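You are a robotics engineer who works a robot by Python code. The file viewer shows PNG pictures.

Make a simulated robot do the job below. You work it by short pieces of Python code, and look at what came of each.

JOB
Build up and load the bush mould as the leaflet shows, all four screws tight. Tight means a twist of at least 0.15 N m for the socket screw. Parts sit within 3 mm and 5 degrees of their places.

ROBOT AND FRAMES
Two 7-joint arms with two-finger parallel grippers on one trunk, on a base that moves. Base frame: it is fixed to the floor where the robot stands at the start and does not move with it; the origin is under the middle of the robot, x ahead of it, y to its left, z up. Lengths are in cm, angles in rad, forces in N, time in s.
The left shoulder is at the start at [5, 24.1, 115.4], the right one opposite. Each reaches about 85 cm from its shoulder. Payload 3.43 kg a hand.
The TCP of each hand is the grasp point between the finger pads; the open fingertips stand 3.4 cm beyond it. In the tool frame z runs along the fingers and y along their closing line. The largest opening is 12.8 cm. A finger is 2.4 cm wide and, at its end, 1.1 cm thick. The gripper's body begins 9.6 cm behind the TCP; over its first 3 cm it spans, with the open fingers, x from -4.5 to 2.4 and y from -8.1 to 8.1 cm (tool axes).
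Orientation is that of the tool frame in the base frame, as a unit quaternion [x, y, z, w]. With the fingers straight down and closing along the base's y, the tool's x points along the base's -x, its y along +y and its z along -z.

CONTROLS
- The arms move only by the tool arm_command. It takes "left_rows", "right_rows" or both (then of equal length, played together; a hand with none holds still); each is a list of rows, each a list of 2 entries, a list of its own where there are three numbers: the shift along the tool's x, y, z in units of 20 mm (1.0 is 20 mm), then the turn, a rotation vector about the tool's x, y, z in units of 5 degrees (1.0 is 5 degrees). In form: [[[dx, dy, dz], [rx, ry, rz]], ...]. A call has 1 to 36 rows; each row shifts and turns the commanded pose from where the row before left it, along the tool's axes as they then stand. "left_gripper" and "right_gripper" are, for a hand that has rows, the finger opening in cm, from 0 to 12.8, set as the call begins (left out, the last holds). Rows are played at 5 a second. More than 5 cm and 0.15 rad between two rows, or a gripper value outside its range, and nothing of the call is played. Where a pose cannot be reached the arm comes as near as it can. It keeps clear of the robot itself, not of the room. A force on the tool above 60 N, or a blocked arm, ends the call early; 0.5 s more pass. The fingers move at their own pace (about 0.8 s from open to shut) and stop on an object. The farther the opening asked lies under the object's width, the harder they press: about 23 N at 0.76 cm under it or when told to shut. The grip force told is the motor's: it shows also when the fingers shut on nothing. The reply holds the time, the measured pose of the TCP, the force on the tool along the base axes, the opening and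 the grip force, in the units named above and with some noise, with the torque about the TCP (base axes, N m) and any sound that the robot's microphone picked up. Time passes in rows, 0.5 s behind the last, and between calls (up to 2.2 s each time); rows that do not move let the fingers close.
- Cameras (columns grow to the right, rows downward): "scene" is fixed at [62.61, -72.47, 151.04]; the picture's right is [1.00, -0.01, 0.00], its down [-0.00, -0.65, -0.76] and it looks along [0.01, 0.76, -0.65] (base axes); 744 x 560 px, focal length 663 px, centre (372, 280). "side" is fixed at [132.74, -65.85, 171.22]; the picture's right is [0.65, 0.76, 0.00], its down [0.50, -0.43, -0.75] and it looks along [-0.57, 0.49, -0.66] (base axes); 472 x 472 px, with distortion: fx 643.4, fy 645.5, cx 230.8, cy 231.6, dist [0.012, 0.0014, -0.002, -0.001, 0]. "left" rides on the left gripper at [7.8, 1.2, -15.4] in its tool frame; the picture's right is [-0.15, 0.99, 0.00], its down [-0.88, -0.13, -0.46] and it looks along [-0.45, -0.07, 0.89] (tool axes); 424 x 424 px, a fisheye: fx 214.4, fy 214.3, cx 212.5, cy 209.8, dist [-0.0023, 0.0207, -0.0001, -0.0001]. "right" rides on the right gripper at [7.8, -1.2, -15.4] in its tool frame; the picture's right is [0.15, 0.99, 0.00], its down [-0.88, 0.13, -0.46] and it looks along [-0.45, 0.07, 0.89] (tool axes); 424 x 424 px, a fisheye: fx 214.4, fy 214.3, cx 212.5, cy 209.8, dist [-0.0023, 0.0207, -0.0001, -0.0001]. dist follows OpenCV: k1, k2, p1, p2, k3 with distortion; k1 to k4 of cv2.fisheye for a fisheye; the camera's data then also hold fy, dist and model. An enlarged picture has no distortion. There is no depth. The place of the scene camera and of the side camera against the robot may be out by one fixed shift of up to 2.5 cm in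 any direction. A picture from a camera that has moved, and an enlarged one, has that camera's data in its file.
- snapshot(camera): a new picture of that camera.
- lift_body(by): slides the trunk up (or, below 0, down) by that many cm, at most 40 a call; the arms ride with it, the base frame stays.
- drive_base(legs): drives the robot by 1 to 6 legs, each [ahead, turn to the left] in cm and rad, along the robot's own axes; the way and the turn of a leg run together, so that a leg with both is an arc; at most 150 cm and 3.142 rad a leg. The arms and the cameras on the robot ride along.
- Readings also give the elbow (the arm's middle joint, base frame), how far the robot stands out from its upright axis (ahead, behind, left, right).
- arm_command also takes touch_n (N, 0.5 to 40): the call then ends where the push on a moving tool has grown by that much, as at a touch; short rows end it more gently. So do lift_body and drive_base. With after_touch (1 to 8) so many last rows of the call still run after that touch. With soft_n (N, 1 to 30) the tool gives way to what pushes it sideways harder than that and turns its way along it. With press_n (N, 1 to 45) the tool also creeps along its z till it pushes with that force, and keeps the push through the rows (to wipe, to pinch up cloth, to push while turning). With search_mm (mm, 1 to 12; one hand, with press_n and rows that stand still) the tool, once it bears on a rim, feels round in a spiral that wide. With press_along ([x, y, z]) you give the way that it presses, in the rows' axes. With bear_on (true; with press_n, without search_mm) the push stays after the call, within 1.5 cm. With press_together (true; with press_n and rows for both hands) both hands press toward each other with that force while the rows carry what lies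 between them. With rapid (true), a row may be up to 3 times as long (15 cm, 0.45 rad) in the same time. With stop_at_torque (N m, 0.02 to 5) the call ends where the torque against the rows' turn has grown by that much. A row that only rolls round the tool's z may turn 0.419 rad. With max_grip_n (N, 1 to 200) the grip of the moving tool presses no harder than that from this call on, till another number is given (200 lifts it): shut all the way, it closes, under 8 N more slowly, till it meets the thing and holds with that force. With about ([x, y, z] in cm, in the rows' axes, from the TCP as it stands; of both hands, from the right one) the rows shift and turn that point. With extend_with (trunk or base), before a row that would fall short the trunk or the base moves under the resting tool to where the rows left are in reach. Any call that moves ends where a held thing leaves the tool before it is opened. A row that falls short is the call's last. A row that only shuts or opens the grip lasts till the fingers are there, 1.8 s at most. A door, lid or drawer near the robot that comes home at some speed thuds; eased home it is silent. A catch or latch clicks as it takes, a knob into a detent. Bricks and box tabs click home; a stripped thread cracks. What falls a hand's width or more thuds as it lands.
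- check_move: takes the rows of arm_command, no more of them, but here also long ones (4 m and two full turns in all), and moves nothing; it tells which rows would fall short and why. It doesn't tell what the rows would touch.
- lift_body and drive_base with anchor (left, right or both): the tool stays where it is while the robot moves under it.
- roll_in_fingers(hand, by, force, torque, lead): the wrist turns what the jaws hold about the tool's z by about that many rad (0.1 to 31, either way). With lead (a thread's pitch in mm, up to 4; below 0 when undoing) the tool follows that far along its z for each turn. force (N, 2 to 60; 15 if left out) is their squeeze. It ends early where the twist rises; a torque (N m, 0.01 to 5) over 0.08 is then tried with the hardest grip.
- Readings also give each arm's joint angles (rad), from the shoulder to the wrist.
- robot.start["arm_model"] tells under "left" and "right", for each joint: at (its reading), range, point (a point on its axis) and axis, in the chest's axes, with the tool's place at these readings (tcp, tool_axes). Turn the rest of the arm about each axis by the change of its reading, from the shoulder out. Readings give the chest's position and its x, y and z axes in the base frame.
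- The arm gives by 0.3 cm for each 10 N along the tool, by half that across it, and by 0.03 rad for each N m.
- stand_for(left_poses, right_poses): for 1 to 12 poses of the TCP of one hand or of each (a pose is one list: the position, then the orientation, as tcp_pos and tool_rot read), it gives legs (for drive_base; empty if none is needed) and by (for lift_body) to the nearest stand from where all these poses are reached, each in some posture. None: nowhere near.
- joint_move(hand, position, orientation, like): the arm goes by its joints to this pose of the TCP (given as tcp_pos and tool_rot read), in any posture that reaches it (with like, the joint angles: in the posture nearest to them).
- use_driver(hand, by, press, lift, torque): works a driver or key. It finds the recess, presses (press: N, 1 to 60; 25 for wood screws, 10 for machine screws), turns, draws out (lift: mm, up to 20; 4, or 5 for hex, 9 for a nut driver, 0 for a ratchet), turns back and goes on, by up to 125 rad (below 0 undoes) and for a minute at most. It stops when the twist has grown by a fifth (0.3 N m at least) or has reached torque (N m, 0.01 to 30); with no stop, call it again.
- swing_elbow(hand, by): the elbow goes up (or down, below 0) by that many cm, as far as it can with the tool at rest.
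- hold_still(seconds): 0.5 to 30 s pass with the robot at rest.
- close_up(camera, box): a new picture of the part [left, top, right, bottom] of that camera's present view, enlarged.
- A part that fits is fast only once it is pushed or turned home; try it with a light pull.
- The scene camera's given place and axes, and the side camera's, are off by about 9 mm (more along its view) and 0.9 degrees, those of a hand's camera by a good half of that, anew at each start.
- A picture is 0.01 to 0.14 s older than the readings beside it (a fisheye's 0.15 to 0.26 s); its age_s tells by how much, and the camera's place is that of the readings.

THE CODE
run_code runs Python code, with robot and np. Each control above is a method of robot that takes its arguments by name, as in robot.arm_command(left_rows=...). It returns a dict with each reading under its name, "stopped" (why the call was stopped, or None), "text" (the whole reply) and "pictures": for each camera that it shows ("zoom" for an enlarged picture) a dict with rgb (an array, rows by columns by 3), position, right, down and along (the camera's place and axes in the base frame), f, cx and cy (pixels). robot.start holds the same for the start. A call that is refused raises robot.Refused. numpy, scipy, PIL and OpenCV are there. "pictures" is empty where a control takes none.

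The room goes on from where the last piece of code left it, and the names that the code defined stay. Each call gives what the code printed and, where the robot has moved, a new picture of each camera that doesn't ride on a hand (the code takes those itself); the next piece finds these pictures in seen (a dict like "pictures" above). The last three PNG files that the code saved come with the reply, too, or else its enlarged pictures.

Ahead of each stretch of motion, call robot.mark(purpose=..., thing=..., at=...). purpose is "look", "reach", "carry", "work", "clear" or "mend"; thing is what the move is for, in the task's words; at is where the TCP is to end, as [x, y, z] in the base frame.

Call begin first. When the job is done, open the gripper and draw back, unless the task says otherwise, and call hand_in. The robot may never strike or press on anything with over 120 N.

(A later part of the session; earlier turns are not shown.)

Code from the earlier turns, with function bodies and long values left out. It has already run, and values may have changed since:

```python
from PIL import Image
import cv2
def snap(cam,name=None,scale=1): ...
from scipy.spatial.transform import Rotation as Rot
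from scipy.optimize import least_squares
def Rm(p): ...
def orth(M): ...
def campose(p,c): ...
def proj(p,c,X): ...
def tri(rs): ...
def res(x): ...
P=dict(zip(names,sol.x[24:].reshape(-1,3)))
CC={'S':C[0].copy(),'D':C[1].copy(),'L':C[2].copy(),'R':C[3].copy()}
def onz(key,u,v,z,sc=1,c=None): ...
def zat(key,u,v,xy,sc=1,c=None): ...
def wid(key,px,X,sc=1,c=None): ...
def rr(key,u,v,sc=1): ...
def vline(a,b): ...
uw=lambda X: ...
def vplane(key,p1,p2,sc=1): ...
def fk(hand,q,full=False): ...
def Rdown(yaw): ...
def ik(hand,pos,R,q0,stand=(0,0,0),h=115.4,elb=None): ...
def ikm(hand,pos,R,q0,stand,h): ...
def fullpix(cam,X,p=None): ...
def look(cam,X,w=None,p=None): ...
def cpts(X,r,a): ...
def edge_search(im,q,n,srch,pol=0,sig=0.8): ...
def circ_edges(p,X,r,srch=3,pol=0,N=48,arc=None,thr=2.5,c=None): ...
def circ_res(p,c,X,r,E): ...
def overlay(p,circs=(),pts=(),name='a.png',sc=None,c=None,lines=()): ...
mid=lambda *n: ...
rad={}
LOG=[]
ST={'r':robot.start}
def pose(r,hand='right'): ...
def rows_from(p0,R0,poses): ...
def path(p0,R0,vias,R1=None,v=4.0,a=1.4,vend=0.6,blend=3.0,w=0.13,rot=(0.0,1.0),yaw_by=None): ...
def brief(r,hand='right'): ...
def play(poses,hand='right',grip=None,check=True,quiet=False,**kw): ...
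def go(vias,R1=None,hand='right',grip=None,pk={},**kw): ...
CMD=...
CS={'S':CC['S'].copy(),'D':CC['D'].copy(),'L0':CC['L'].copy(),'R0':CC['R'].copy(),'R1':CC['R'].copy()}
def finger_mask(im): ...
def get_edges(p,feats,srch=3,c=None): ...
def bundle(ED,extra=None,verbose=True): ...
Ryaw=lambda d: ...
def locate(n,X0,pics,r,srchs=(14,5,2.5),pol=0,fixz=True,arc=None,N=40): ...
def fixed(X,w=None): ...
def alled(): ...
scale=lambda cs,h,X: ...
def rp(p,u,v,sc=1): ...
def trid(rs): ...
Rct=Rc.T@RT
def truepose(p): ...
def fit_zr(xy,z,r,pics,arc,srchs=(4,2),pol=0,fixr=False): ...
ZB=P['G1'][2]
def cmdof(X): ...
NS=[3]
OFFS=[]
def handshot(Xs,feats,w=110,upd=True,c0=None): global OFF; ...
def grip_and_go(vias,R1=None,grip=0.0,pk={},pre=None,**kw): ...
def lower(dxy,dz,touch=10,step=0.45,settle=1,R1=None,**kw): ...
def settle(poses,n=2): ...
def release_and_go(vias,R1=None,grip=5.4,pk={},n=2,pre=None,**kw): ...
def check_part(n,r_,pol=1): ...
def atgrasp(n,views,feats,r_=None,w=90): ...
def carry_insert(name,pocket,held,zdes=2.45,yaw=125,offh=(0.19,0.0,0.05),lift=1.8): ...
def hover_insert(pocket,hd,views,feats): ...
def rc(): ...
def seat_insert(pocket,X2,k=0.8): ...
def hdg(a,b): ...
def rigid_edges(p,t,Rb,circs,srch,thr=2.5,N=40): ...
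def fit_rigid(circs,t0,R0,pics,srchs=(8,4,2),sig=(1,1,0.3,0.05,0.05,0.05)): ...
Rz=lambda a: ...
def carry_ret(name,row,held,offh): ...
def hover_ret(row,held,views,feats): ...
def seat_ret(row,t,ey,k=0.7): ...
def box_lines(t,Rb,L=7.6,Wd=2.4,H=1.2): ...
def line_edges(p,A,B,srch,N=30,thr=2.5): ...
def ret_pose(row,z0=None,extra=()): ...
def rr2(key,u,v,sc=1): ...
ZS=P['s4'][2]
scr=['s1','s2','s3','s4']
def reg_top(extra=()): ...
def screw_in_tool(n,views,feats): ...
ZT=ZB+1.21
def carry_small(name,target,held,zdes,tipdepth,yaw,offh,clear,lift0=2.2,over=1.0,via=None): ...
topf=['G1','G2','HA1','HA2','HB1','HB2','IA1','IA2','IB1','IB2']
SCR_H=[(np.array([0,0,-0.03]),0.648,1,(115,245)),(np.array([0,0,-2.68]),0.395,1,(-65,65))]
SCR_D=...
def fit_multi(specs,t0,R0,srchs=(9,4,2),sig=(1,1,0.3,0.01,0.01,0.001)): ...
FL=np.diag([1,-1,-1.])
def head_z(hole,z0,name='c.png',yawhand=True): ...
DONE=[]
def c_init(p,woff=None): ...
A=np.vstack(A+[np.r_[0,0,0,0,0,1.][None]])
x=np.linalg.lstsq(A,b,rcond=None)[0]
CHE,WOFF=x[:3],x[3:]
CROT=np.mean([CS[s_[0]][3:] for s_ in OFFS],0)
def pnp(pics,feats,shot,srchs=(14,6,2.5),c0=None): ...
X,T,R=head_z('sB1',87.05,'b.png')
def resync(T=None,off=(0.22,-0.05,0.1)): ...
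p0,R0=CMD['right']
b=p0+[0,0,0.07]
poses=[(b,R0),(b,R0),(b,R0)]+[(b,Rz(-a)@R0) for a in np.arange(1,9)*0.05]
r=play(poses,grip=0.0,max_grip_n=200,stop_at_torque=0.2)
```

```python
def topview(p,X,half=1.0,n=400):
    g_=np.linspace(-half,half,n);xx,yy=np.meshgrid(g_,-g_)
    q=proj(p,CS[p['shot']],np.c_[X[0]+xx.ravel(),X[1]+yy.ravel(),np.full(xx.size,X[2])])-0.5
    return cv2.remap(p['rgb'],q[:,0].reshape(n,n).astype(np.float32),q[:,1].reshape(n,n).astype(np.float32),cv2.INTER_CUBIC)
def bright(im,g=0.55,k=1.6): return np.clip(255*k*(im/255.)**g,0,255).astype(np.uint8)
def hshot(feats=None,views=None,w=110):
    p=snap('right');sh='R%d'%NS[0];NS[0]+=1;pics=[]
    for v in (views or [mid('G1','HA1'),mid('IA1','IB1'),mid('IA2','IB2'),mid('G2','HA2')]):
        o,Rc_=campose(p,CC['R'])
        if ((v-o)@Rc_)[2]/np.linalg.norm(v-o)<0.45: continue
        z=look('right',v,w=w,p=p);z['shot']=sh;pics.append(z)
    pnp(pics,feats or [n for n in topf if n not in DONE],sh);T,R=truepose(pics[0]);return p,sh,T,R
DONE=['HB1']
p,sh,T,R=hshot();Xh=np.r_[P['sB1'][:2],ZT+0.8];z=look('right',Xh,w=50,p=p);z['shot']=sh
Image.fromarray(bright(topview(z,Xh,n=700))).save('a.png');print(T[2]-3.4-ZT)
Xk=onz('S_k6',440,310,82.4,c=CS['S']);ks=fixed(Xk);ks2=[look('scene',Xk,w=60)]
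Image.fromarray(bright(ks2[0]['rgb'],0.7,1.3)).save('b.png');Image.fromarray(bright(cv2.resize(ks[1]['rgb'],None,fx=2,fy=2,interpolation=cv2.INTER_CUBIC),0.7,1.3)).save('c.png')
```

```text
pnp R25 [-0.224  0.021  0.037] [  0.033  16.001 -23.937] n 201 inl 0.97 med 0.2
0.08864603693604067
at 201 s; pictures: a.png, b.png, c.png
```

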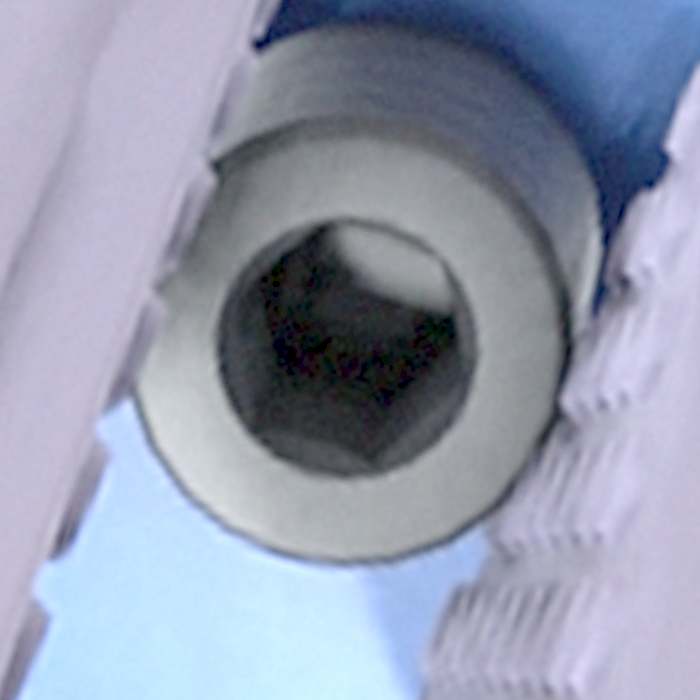

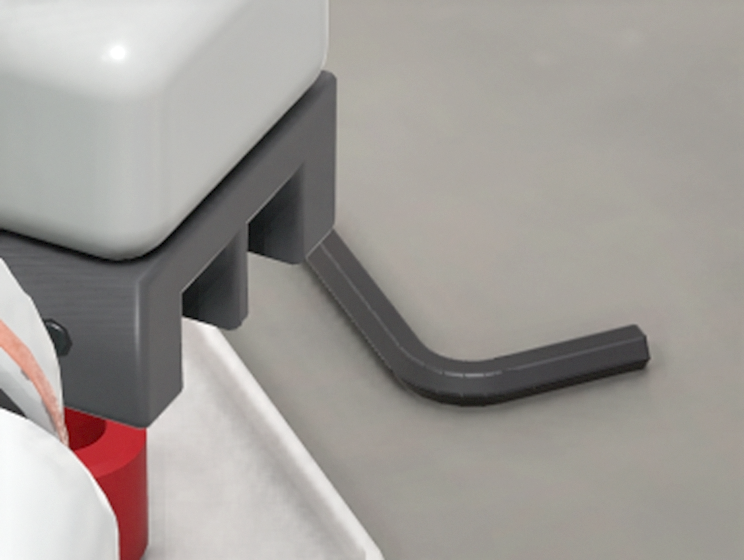

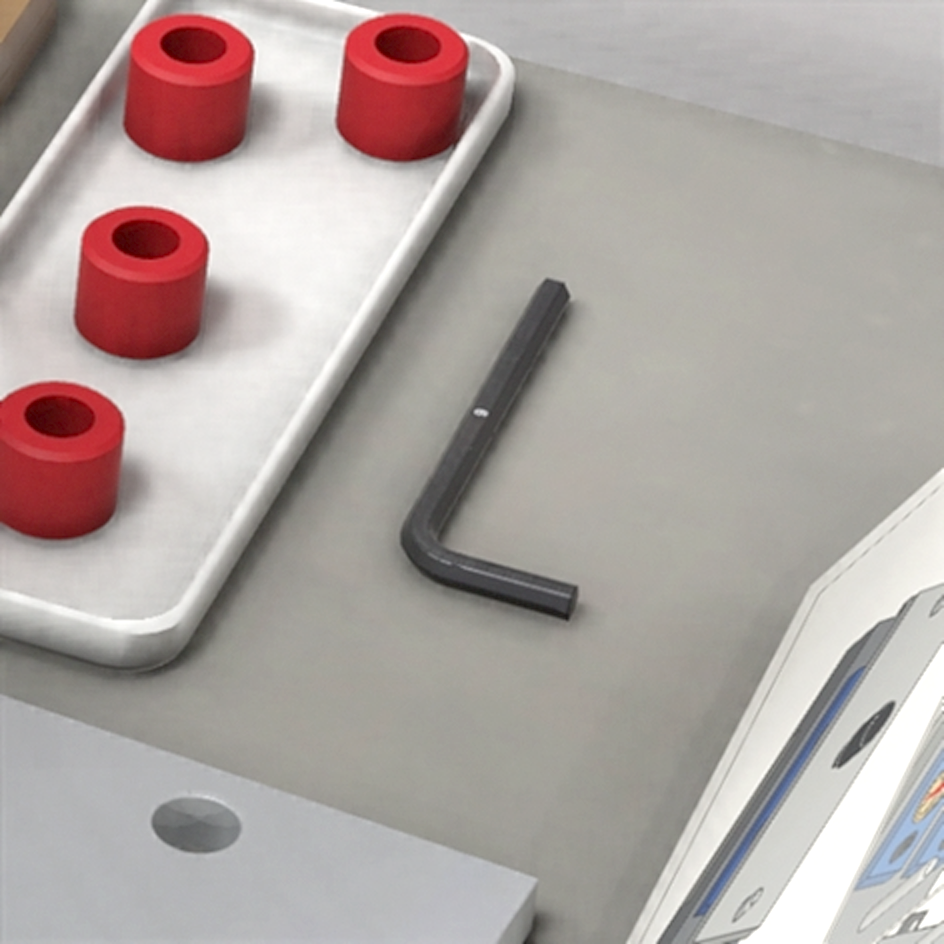

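```python
def play(poses,hand='right',grip=None,check=True,quiet=False,**kw):
    p0,R0=CMD[hand];rows=rows_from(p0,R0,poses)
    if check:
        t=robot.check_move(**{hand+'_rows':rows})['text']
        if 'every row is in reach' not in t: raise RuntimeError(t)
    if grip is not None: kw[hand+'_gripper']=float(grip)
    r=robot.arm_command(**{hand+'_rows':rows},**kw);ST['r']=r
    CMD[hand]=poses[-1]
    if r['stopped']:
        pr,Rr=pose(r,hand);al=[(p0,R0)]+list(poses);best=None
        for (a,Ra),(b,Rb) in zip(al[:-1],al[1:]):
            rv=Rot.from_matrix(Rb@Ra.T).as_rotvec()
            for f in np.linspace(0,1,41):
                pp=a+(b-a)*f;RR=Rot.from_rotvec(rv*f).as_matrix()@Ra
                d=np.linalg.norm(pp-pr)**2+(10*Rot.from_matrix(RR@Rr.T).magnitude())**2
                if best is None or d<best[0]: best=(d,pp,RR)
        CMD[hand]=best[1:]
    LOG.append((hand,poses[-1],{k:v for k,v in r.items() if k!='pictures'}))
    if not quiet: brief(r,hand)
    for l in r['text'].split('\n'):
        if 'sound' in l.lower() or 'heard' in l.lower() or 'micro' in l.lower(): print('  !!',l)
    return r
def reach_screw(n,name,yaw,off=(0.2,-0.04,0.12)):
    check=locate(n,P[n],[fixed(P[n])[1]],0.648,(4,2.5),pol=1,arc=(115,245));print('  moved',check-P[n])
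    g=np.r_[P[n][:2],ZS-0.7+3.4]-off;c0=CMD['right'][0]
    robot.mark(purpose='reach',thing=name,at=list(map(float,g)))
    r=release_and_go([np.r_[c0[:2],92.2],np.r_[g[:2],92.0],g],Ryaw(yaw),grip=2.6,pk=dict(blend=[1.2,1.8],vend=0.3,rot=(0.1,0.85)))
    feats=[m for m in scr if m not in TAKEN]+[m for m in ['G1','IA1','IB1','HA1','HB1','r1','r2','r3','r4'] if m not in DONE]
    p,sh,T,R=hshot(feats,[P['G1'],mid('s3','s2'),mid('s1','s2'),mid('IA1','IB1'),mid('r3','r4'),mid('r1','r2')],w=90)
    z=look('right',P[n],w=60,p=p);z['shot']=sh
    X=locate(n,P[n],[z],0.648,(8,2.5),pol=1,arc=(100,260));d=(X-T)@R;print('  in tool',d,'vs model',X-P[n],'off',T-CMD['right'][0])
    overlay(z,[(X,0.648)],c=CS[sh],name='a.png');return d
TAKEN=['s4']
held=reach_screw('s3','second socket screw',125)
```

```text
Traceback (most recent call last):
  File "code65", line 35, in <module>
    held=reach_screw('s3','second socket screw',125)
  File "code65", line 25, in reach_screw
    check=locate(n,P[n],[fixed(P[n])[1]],0.648,(4,2.5),pol=1,arc=(115,245));print('  moved',check-P[n])
  File "code26", line 14, in locate
    s=least_squares(f,X,loss='cauchy',f_scale=max(0.5,sr/5));X=s.x
  File "code26", line 13, in <lambda>
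    f=lambda x:np.r_[np.concatenate([circ_res(p,c,x,r,E) for p,c,E in Es]),(x[2]-z0)*(1000 if fixz else 0.3)]
                     ~~~~~~~~~~~~~~^^^^^^^^^^^^^^^^^^^^^^^^^^^^^^^^^^^^^^^
ValueError: need at least one array to concatenate
at 201 s; pictures: 480_zoom.png, 481_zoom.png
```

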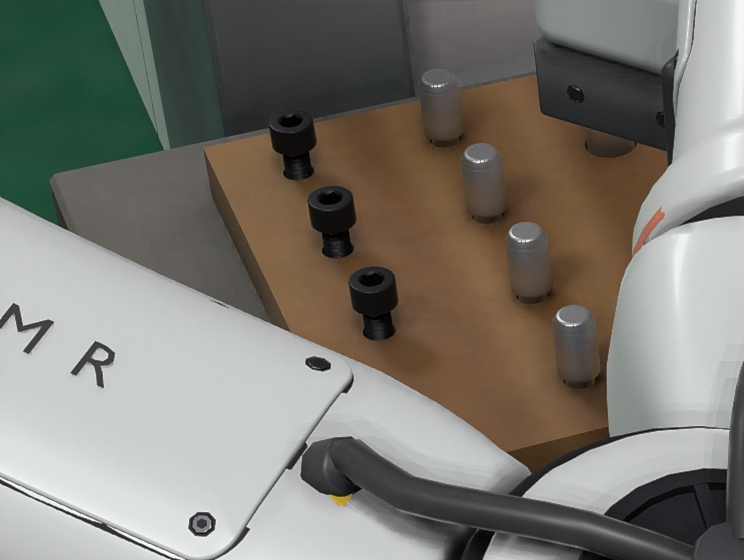

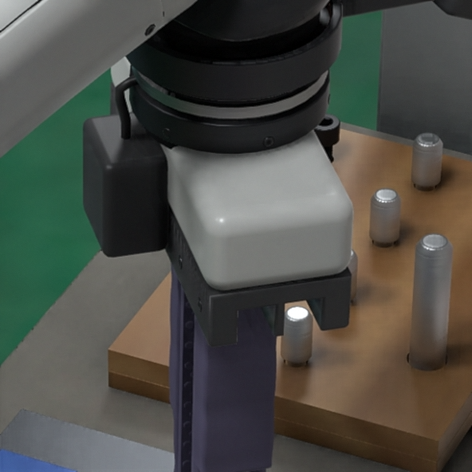

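```python
def reach_screw(n,name,yaw,off=(0.2,-0.04,0.12)):
    g=np.r_[P[n][:2],ZS-0.7+3.4]-off;c0=CMD['right'][0]
    robot.mark(purpose='reach',thing=name,at=list(map(float,g)))
    r=release_and_go([np.r_[c0[:2],92.4],np.r_[g[:2],92.0],g],Ryaw(yaw),grip=2.6,pk=dict(blend=[1.2,1.8],vend=0.3,rot=(0.1,0.85)))
    feats=[m for m in scr if m not in TAKEN]+[m for m in ['G1','IA1','IB1','HA1','HB1','r1','r2','r3','r4'] if m not in DONE]
    p,sh,T,R=hshot(feats,[P['G1'],mid('s3','s2'),mid('s1','s2'),mid('IA1','IB1'),mid('r3','r4'),mid('r1','r2')],w=90)
    z=look('right',P[n],w=60,p=p);z['shot']=sh
    X=locate(n,P[n],[z],0.648,(8,2.5),pol=1,arc=(100,260));d=(X-T)@R;print('  in tool',d,'vs model',X-P[n],'off',T-CMD['right'][0])
    overlay(z,[(X,0.648)],c=CS[sh],name='a.png');return d
held=reach_screw('s3','second socket screw',125)
```

```text
t 205.4 stop None pos [42.49 19.92 88.05] yaw 147.95 tilt [ 0.3  -0.21] F [-0.2, 0.2, 0.5] T [-0.03, -0.01, 0.01] gap 2.61 0.0
   q [1.367, 0.469, -1.471, 2.021, -1.733, 1.662, -0.394] elbow [58.04, -5.47, 109.49] chest [9.78, 3.44, 115.07]
pnp R26 [ 0.153  0.056 -0.009] [ 1.51  -0.22   0.488] n 168 inl 1.0 med 0.11
locate s3 [42.62  19.745 85.616] n 40 inl 1.0 med 0.09
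  in tool [ 0.065 -0.056  2.6  ] vs model [-0.009  0.002 -0.   ] off [ 0.27  -0.015  0.02 ]
at 205 s; pictures: scene, side, a.png
```

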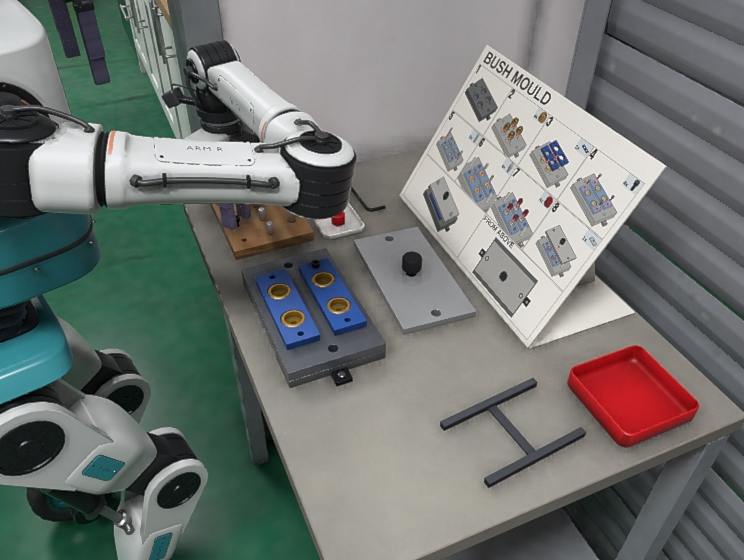

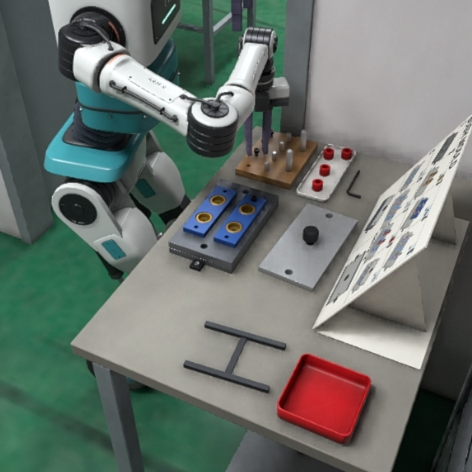

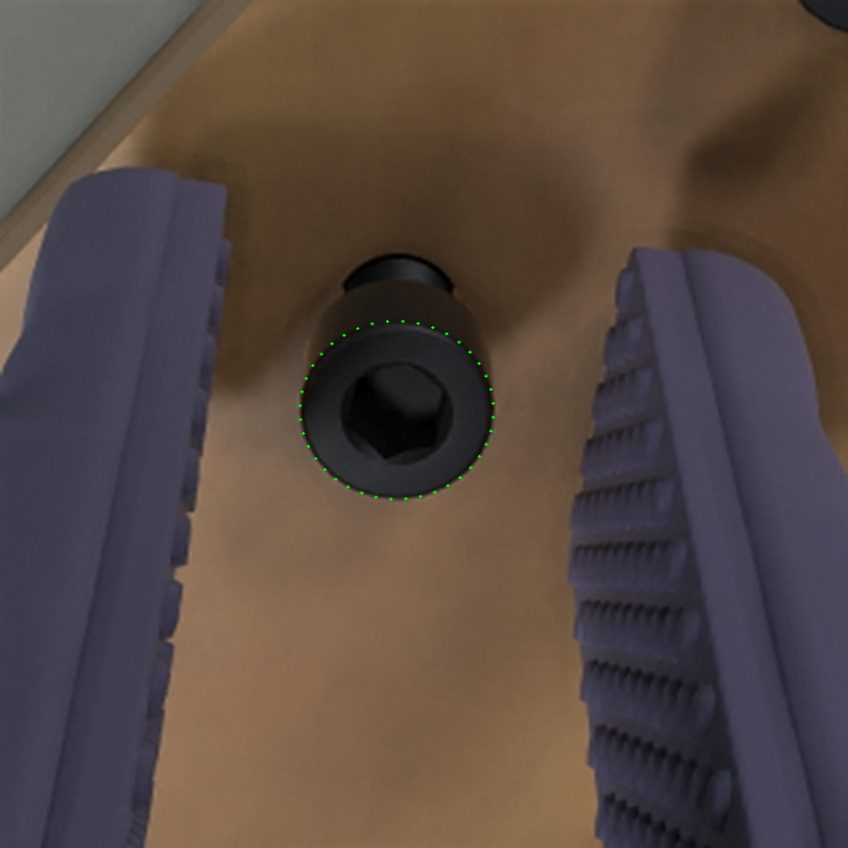

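```python
reg_top()
def hover_screw(hole,zd=2.68):
    p,sh,T,R=hshot([n for n in topf if n not in DONE and n!='H'+hole])
    z=look('right',T+R@[0,0,4],w=60,p=p);z['shot']=sh;d=fixed(T+R@[0,0,4.5],w=50)[1]
    X=locate('head',T+R@[0,0,zd],[z],0.648,(8,2.5),pol=1,arc=(110,250))
    t,Rb=fit_multi([(z,SCR_H),(d,SCR_D)],X,R@FL);tipp=t-2.8*Rb[:,2];aim=0.6*P['H'+hole]+0.4*P['s'+hole]
    print('head in tool',(t-T)@R,'tip err',tipp-aim,'tip z',tipp[2],'off',T-CMD['right'][0])
    cs=[(t,0.648),(t-2.68*Rb[:,2],0.395),(tipp,0.28),(P['H'+hole],0.456)]
    overlay(z,cs,c=CS[sh],name='a.png');overlay(d,cs,name='b.png');return tipp,aim
r=carry_small('second socket screw into the retainer hole',P['HB2'],held,2.72,2.8,125,np.array([0.23,-0.07,0.1]),0.45,over=1.3);TAKEN.append('s3')
tipp,aim=hover_screw('B2')
```

```text
ret A inl 0.98 offset [-0.041  0.003] height 1.206 yaw -0.01 holes [array([-0.042, -0.001]), array([-0.043, -0.002])]
ret B inl 0.98 offset [0.018 0.008] height 1.207 yaw 0.01 holes [array([0.015, 0.008]), array([0.018, 0.005])]
rigid n 139 inl 0.96 med 0.13 dx [-0.     0.037  0.004] drot [-0.03  -0.021 -0.   ]
IA1 [-0.     0.037  1.21 ]
rigid n 133 inl 0.98 med 0.12 dx [0.019 0.019 0.005] drot [-0.041 -0.02  -0.   ]
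IA2 [0.019 0.019 1.212]
rigid n 141 inl 0.91 med 0.14 dx [0.    0.004 0.006] drot [-0.036 -0.02  -0.   ]
IB1 [0.    0.004 1.213]
rigid n 140 inl 0.96 med 0.1 dx [-0.001  0.01   0.006] drot [-0.025 -0.008 -0.   ]
IB2 [-0.001  0.01   1.213]
t 208.9 stop None pos [61.62 -5.52 92.23] yaw 147.95 tilt [-0.02 -0.47] F [0.0, -0.4, -0.2] T [-0.01, -0.01, 0.0] gap 1.18 23.3
   q [1.306, 1.449, -1.264, 2.093, -1.58, 1.632, -1.29] elbow [51.67, -33.87, 114.47] chest [9.78, 3.44, 115.07]
pnp R27 [ 0.015 -0.029 -0.07 ] [-0.076  1.562 -0.092] n 472 inl 0.98 med 0.15
locate head [61.808 -5.8   89.663] n 23 inl 1.0 med 0.07
multi n 89 inl 0.92 med 0.15 dx [-0.031  0.032  0.117] drot [ 0.168 -0.037  0.   ]
head in tool [0.029 0.015 2.562] tip err [ 0.07  -0.008  1.222] tip z 86.98015819662247 off [ 0.298 -0.089  0.232]
at 209 s; pictures: scene, side, a.png, b.png
```

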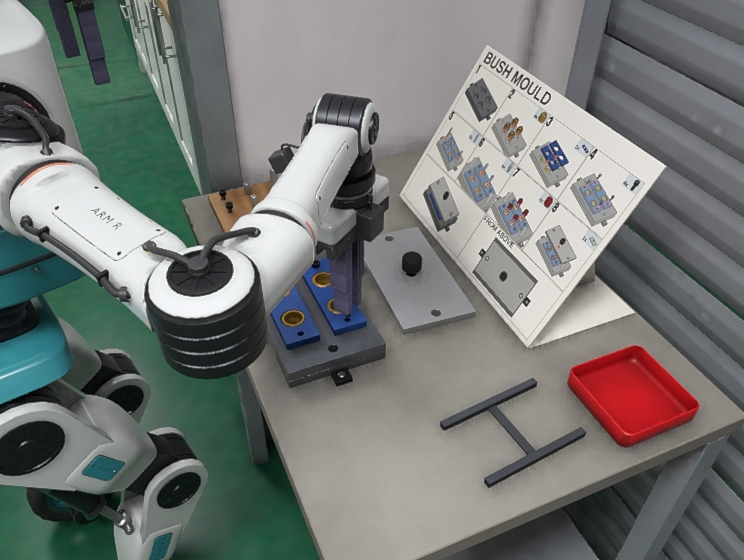

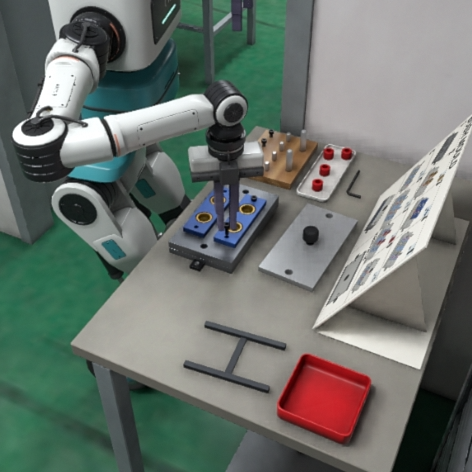

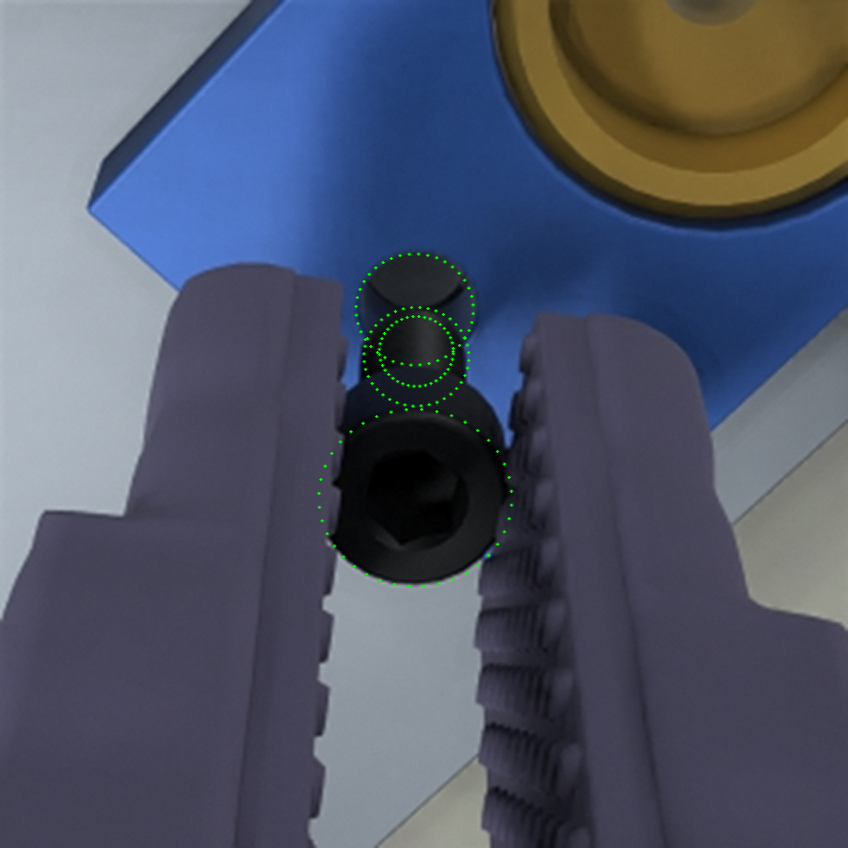

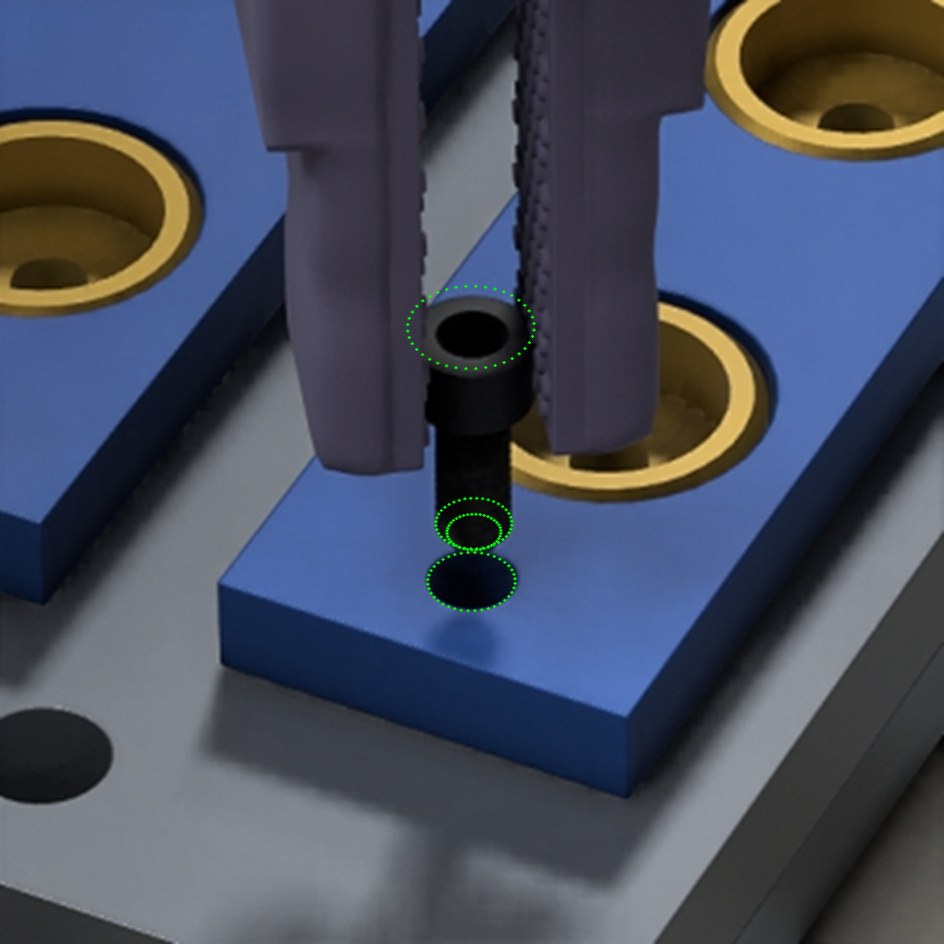

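```python
SCR_H=[(np.array([0,0,-0.03]),0.648,1,(115,245)),(np.array([0,0,-2.58]),0.395,1,(-65,65))]
SCR_D=[(np.array([0,0,-2.7]),0.28,1,(-50,50)),(np.array([0,0,-2.58]),0.395,1,(70,88)),(np.array([0,0,-2.58]),0.395,1,(-88,-70)),(np.array([0,0,-1.8]),0.395,1,(86,94)),(np.array([0,0,-1.8]),0.395,1,(-94,-86))]
def hover_screw(hole,zd=2.68):
    p,sh,T,R=hshot([n for n in topf if n not in DONE and n!='H'+hole])
    z=look('right',T+R@[0,0,4],w=60,p=p);z['shot']=sh;d=fixed(T+R@[0,0,4.5],w=50)[1]
    X=locate('head',T+R@[0,0,zd],[z],0.648,(8,2.5),pol=1,arc=(110,250))
    t,Rb=fit_multi([(z,SCR_H),(d,SCR_D)],X,R@FL);tipp=t-2.7*Rb[:,2];aim=0.6*P['H'+hole]+0.4*P['s'+hole]
    print('head in tool',(t-T)@R,'tip err',tipp-aim,'tip z',tipp[2],'off',T-CMD['right'][0])
    cs=[(t,0.648),(t-2.58*Rb[:,2],0.395),(tipp,0.28),(P['H'+hole],0.456)]
    overlay(z,cs,c=CS[sh],name='a.png');overlay(d,cs,name='b.png');return tipp,aim
def drop_screw(hole,tipp,aim):
    e=tipp-aim;r=lower(-e[:2],tipp[2]-ZB+0.35,touch=4,step=0.4,settle=1)
    X,T,R=head_z('s'+hole,ZT+1.43);return X[2]-ZT,T[2]-3.4-ZT
tipp,aim=hover_screw('B2')
hz,tz=drop_screw('B2',tipp,aim)
```

```text
pnp R28 [ 0.015 -0.029 -0.07 ] [-0.08   1.541 -0.101] n 472 inl 0.98 med 0.15
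locate head [61.809 -5.8   89.663] n 23 inl 1.0 med 0.08
multi n 98 inl 0.89 med 0.14 dx [-0.002  0.014  0.045] drot [ 0.106  0.1   -0.   ]
head in tool [-0.005  0.015  2.635] tip err [ 0.093 -0.028  1.25 ] tip z 87.00795235122744 off [ 0.298 -0.089  0.232]
t 211.1 stop stopped in row 8 (right hand): the force on the tool changed by as much as was asked; the commanded pose now lies on the row's line, as far along as the tool got pos [61.35 -5.57 90.28] yaw 147.95 tilt [ 0.02 -0.36] F [0.1, -0.1, -0.1] T [0.05, -0.03, -0.02] gap 1.15 23.4
   q [1.264, 1.45, -1.286, 2.1, -1.618, 1.574, -1.286] elbow [51.35, -33.78, 113.83] chest [9.78, 3.44, 115.06]
pnp R29 [-0.135  0.142  0.031] [ 0.406  0.725 -1.945] n 434 inl 0.96 med 0.14
head top over retainer 1.414 res 0.1 tips over retainer 0.642 screw in tool [-0.088  0.009  2.629]
at 211 s; pictures: scene, side, b.png, a.png, c.png
```

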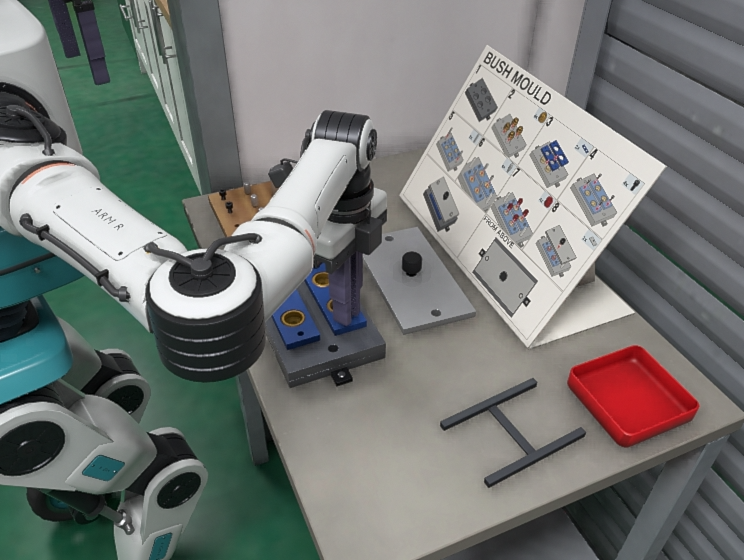

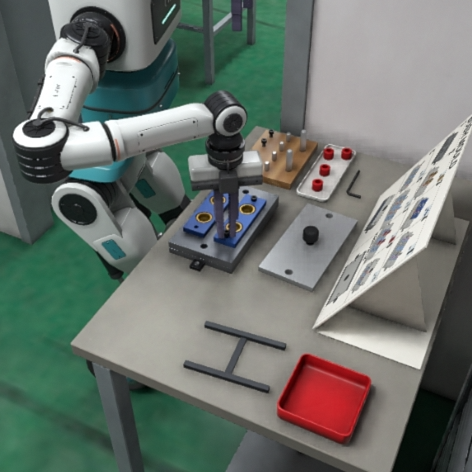

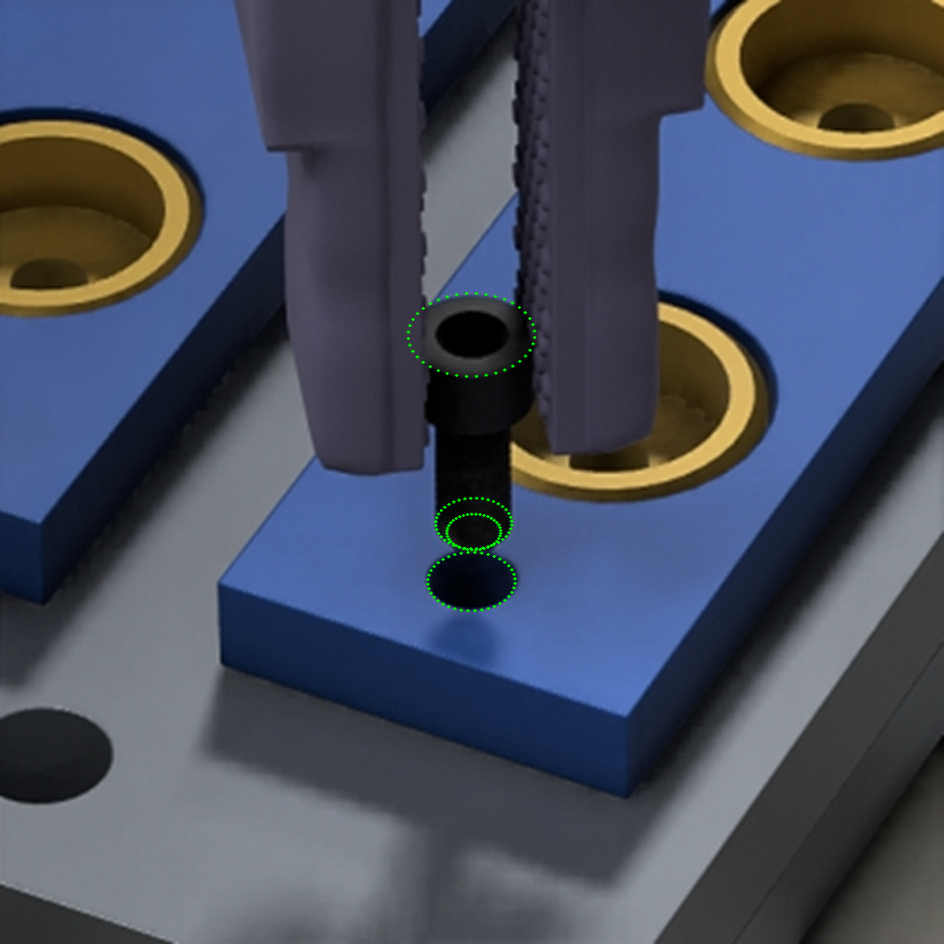

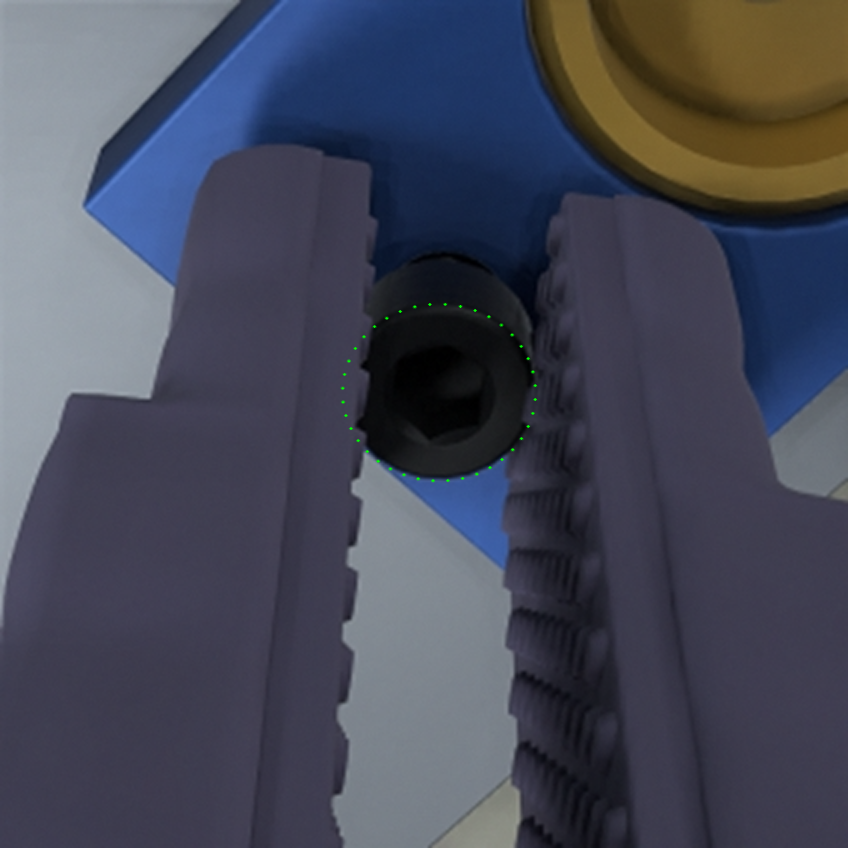

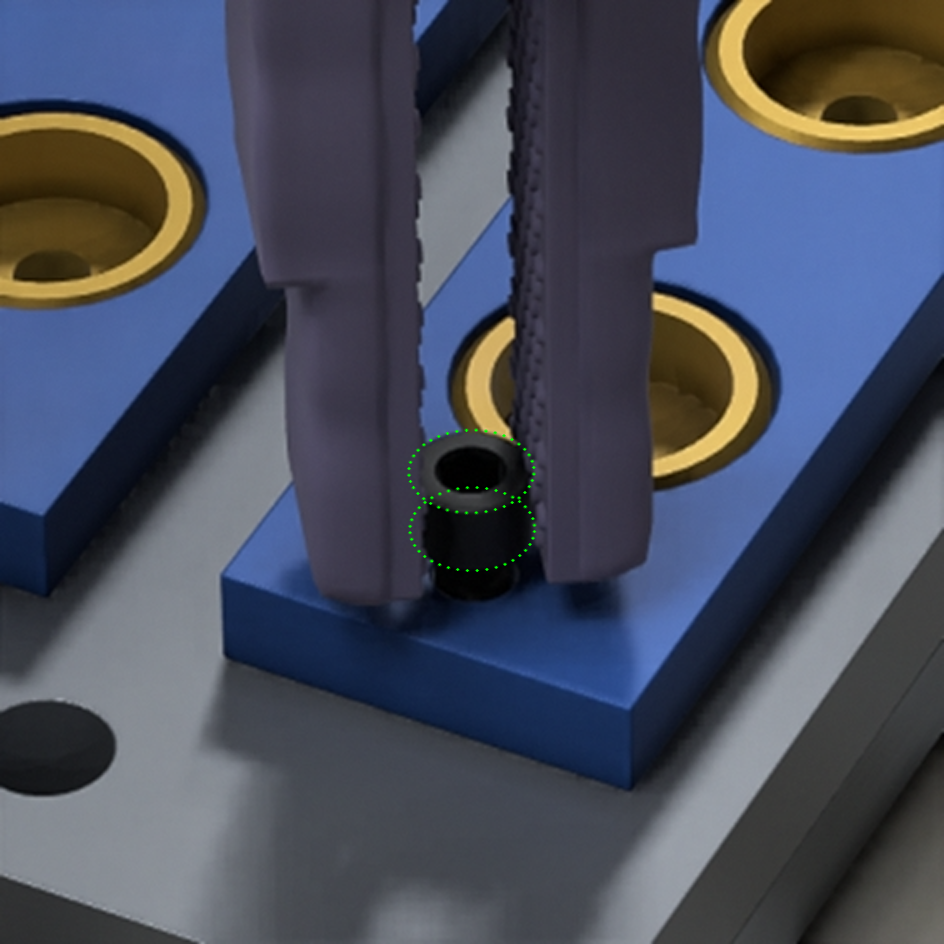

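```python
def run_in(hole,name,hz,tz):
    robot.mark(purpose='work',thing='turn the '+name+' in',at=list(map(float,CMD['right'][0]-[0,0,0.45])))
    for k in range(3):
        turns=max((hz-0.797)/0.125,0.2);lead=float(np.clip((tz-0.17)/turns*10+(0.1 if turns>3.5 else 0),0.1,1.25))
        r=robot.roll_in_fingers(hand='right',by=float(min(31,turns*6.283+2.5)),force=15,lead=lead);ST['r']=r;brief(r);print('lead',lead,r['text'].split('chest axes')[1].split('\n')[1:])
        z0=ZT+max(0.797,hz-r['fingers rolled']/6.283*0.125);h0=hz
        X,T,R=head_z('s'+hole,z0);hz,tz=X[2]-ZT,T[2]-3.4-ZT
        if r['stopped'] or hz<0.81 or abs(X[2]-z0)>0.08: break
    resync(T);return hz,tz
hz,tz=run_in('B2','second socket screw',hz,tz)
```

```text
t 276.8 stop None pos [61.49 -5.58 89.72] yaw -72.18 tilt [ 0.1  -0.64] F [-0.2, 0.3, -0.6] T [-0.01, -0.01, 0.03] gap 1.99 0.0
   q [0.586, 1.361, -0.55, 2.094, -1.705, 1.709, 2.539] elbow [50.92, -33.28, 109.74] chest [9.78, 3.44, 115.07]
lead 1.0565035403099974 ['fingers rolled: 22.689', 'strokes: 8']
pnp R30 [ 0.003  0.026 -0.023] [-0.088 -0.104 -1.811] n 344 inl 0.97 med 0.12
head top over retainer 0.932 res 0.14 tips over retainer 0.171 screw in tool [-0.055  0.007  2.639]
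t 311.8 stop None pos [61.55 -5.53 89.61] yaw -65.34 tilt [-0.21 -0.96] F [0.4, 0.7, 0.9] T [0.02, -0.04, 0.0] gap 2.04 0.1
   q [0.546, 1.326, -0.496, 2.086, -1.723, 1.745, 2.417] elbow [51.0, -32.92, 108.94] chest [9.78, 3.44, 115.07]
lead 0.1 ['fingers rolled: 9.303', 'strokes: 4']
pnp R31 [ 0.115 -0.008 -0.008] [-0.151 -7.291 -2.595] n 252 inl 0.97 med 0.2
head top over retainer 0.832 res 0.81 tips over retainer 0.065 screw in tool [ 0.045 -0.021  2.633]
t 335.9 stop None pos [61.62 -5.65 89.67] yaw 52.1 tilt [-0.21 -0.87] F [0.0, -0.8, 0.0] T [-0.02, 0.03, 0.0] gap 2.18 0.1
   q [0.585, 1.347, -0.545, 2.082, -1.707, 1.721, 0.367] elbow [51.18, -33.22, 109.76] chest [9.78, 3.44, 115.07]
lead 0.1 ['fingers rolled: 4.259', 'strokes: 3']
pnp R32 [-0.059 -0.03  -0.01 ] [1.358 0.186 0.239] n 434 inl 0.96 med 0.11
head top over retainer 0.785 res 0.23 tips over retainer 0.088 screw in tool [-0.008 -0.08   2.703]
resync [61.559 -5.726 89.632] [61.62 -5.65 89.67]
at 336 s; pictures: scene, side, a.png, c.png
```

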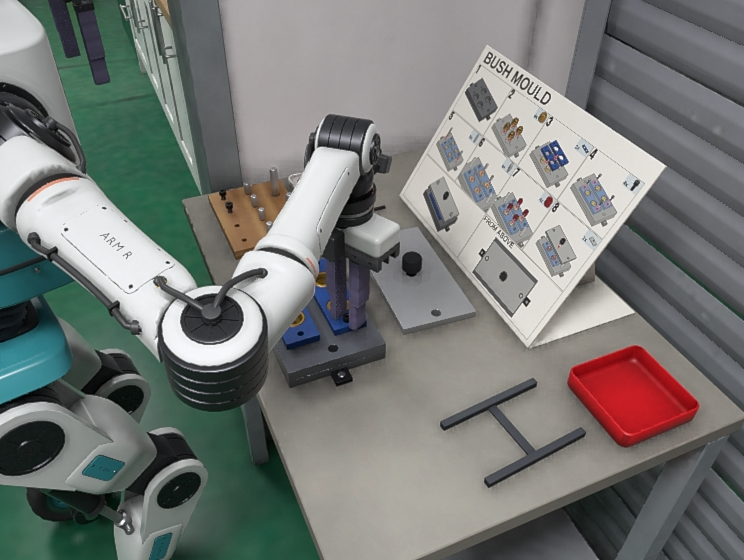

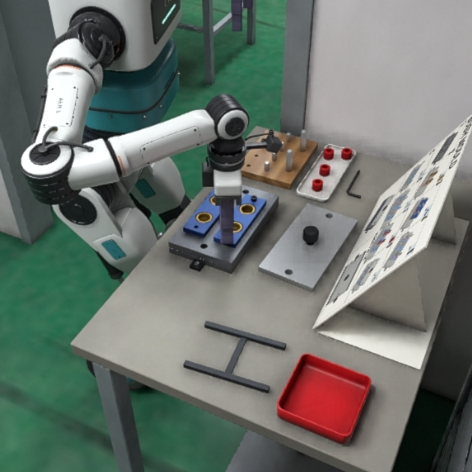

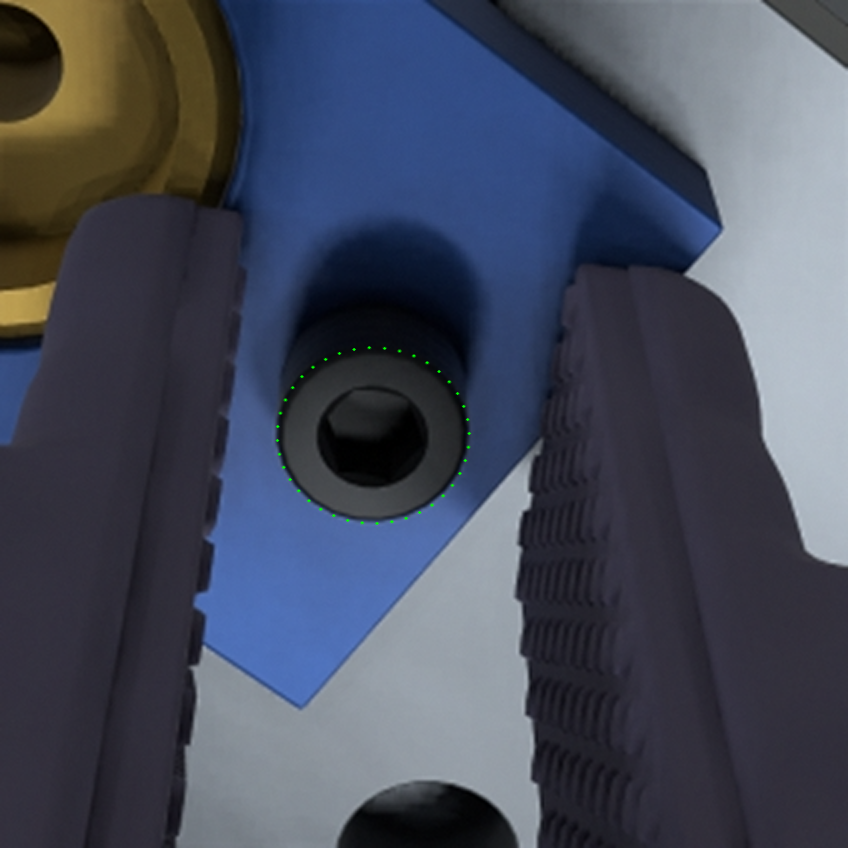

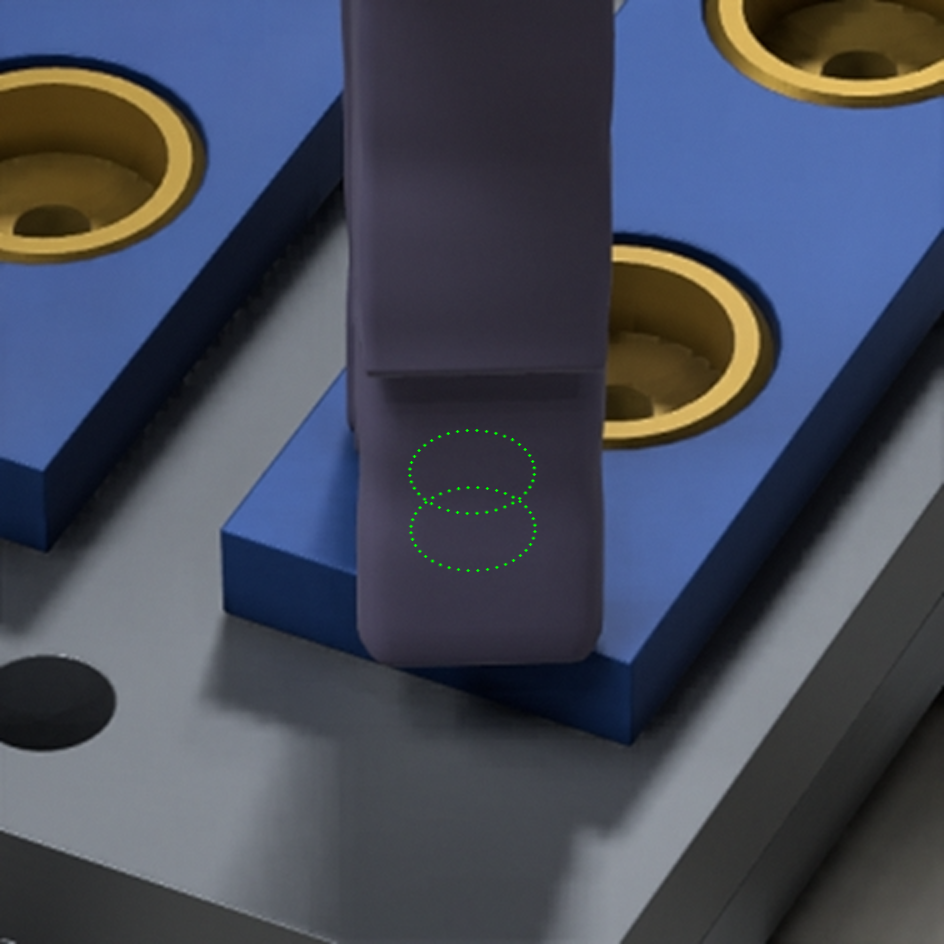

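```python
def resync(T=None,off=(0.22,-0.05,0.1),Rt=None,k=0.85):
    pr,Rr=pose(ST['r']);yw=np.arctan2(Rr[1,0],Rr[0,0]);Rv=Rdown(yw)
    rv=Rot.from_matrix(Rr@Rv.T).as_rotvec()
    if Rt is not None:
        r2=Rot.from_matrix(Rt@Rv.T).as_rotvec();print('tilt read',np.degrees(rv),'seen',np.degrees(r2));rv[:2]=(rv[:2]+r2[:2])/2
    CMD['right']=((pr if T is None else T-np.array(off)),Rot.from_rotvec(k*rv).as_matrix()@Rv);print('resync',CMD['right'][0],pr)
DONE.append('HB2')
p,sh,T,R=hshot();resync(T,Rt=R)
held=reach_screw('s2','third socket screw',165)
```

```text
pnp R33 [-0.059 -0.028 -0.01 ] [1.425 0.183 0.259] n 435 inl 0.96 med 0.11
tilt read [-0.87   0.213  0.003] seen [-0.761  0.157 -0.156]
resync [61.559 -5.726 89.632] [61.62 -5.65 89.67]
t 342.7 stop None pos [40.57 23.82 88.2 ] yaw -171.98 tilt [-0.11 -0.01] F [-0.3, -0.4, 0.1] T [-0.02, 0.02, -0.01] gap 2.54 0.0
   q [1.365, 0.326, -1.463, 1.895, -1.744, 1.67, -1.079] elbow [56.86, -1.7, 109.19] chest [9.67, 3.29, 114.94]
pnp R34 [-0.01   0.167  0.074] [ 0.457 -0.175  0.982] n 282 inl 0.99 med 0.14
locate s2 [40.866 23.772 85.616] n 40 inl 1.0 med 0.15
  in tool [ 0.098 -0.036  2.642] vs model [-0.008 -0.007 -0.   ] off [ 0.284 -0.002  0.062]
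at 343 s; pictures: scene, side, a.png
```

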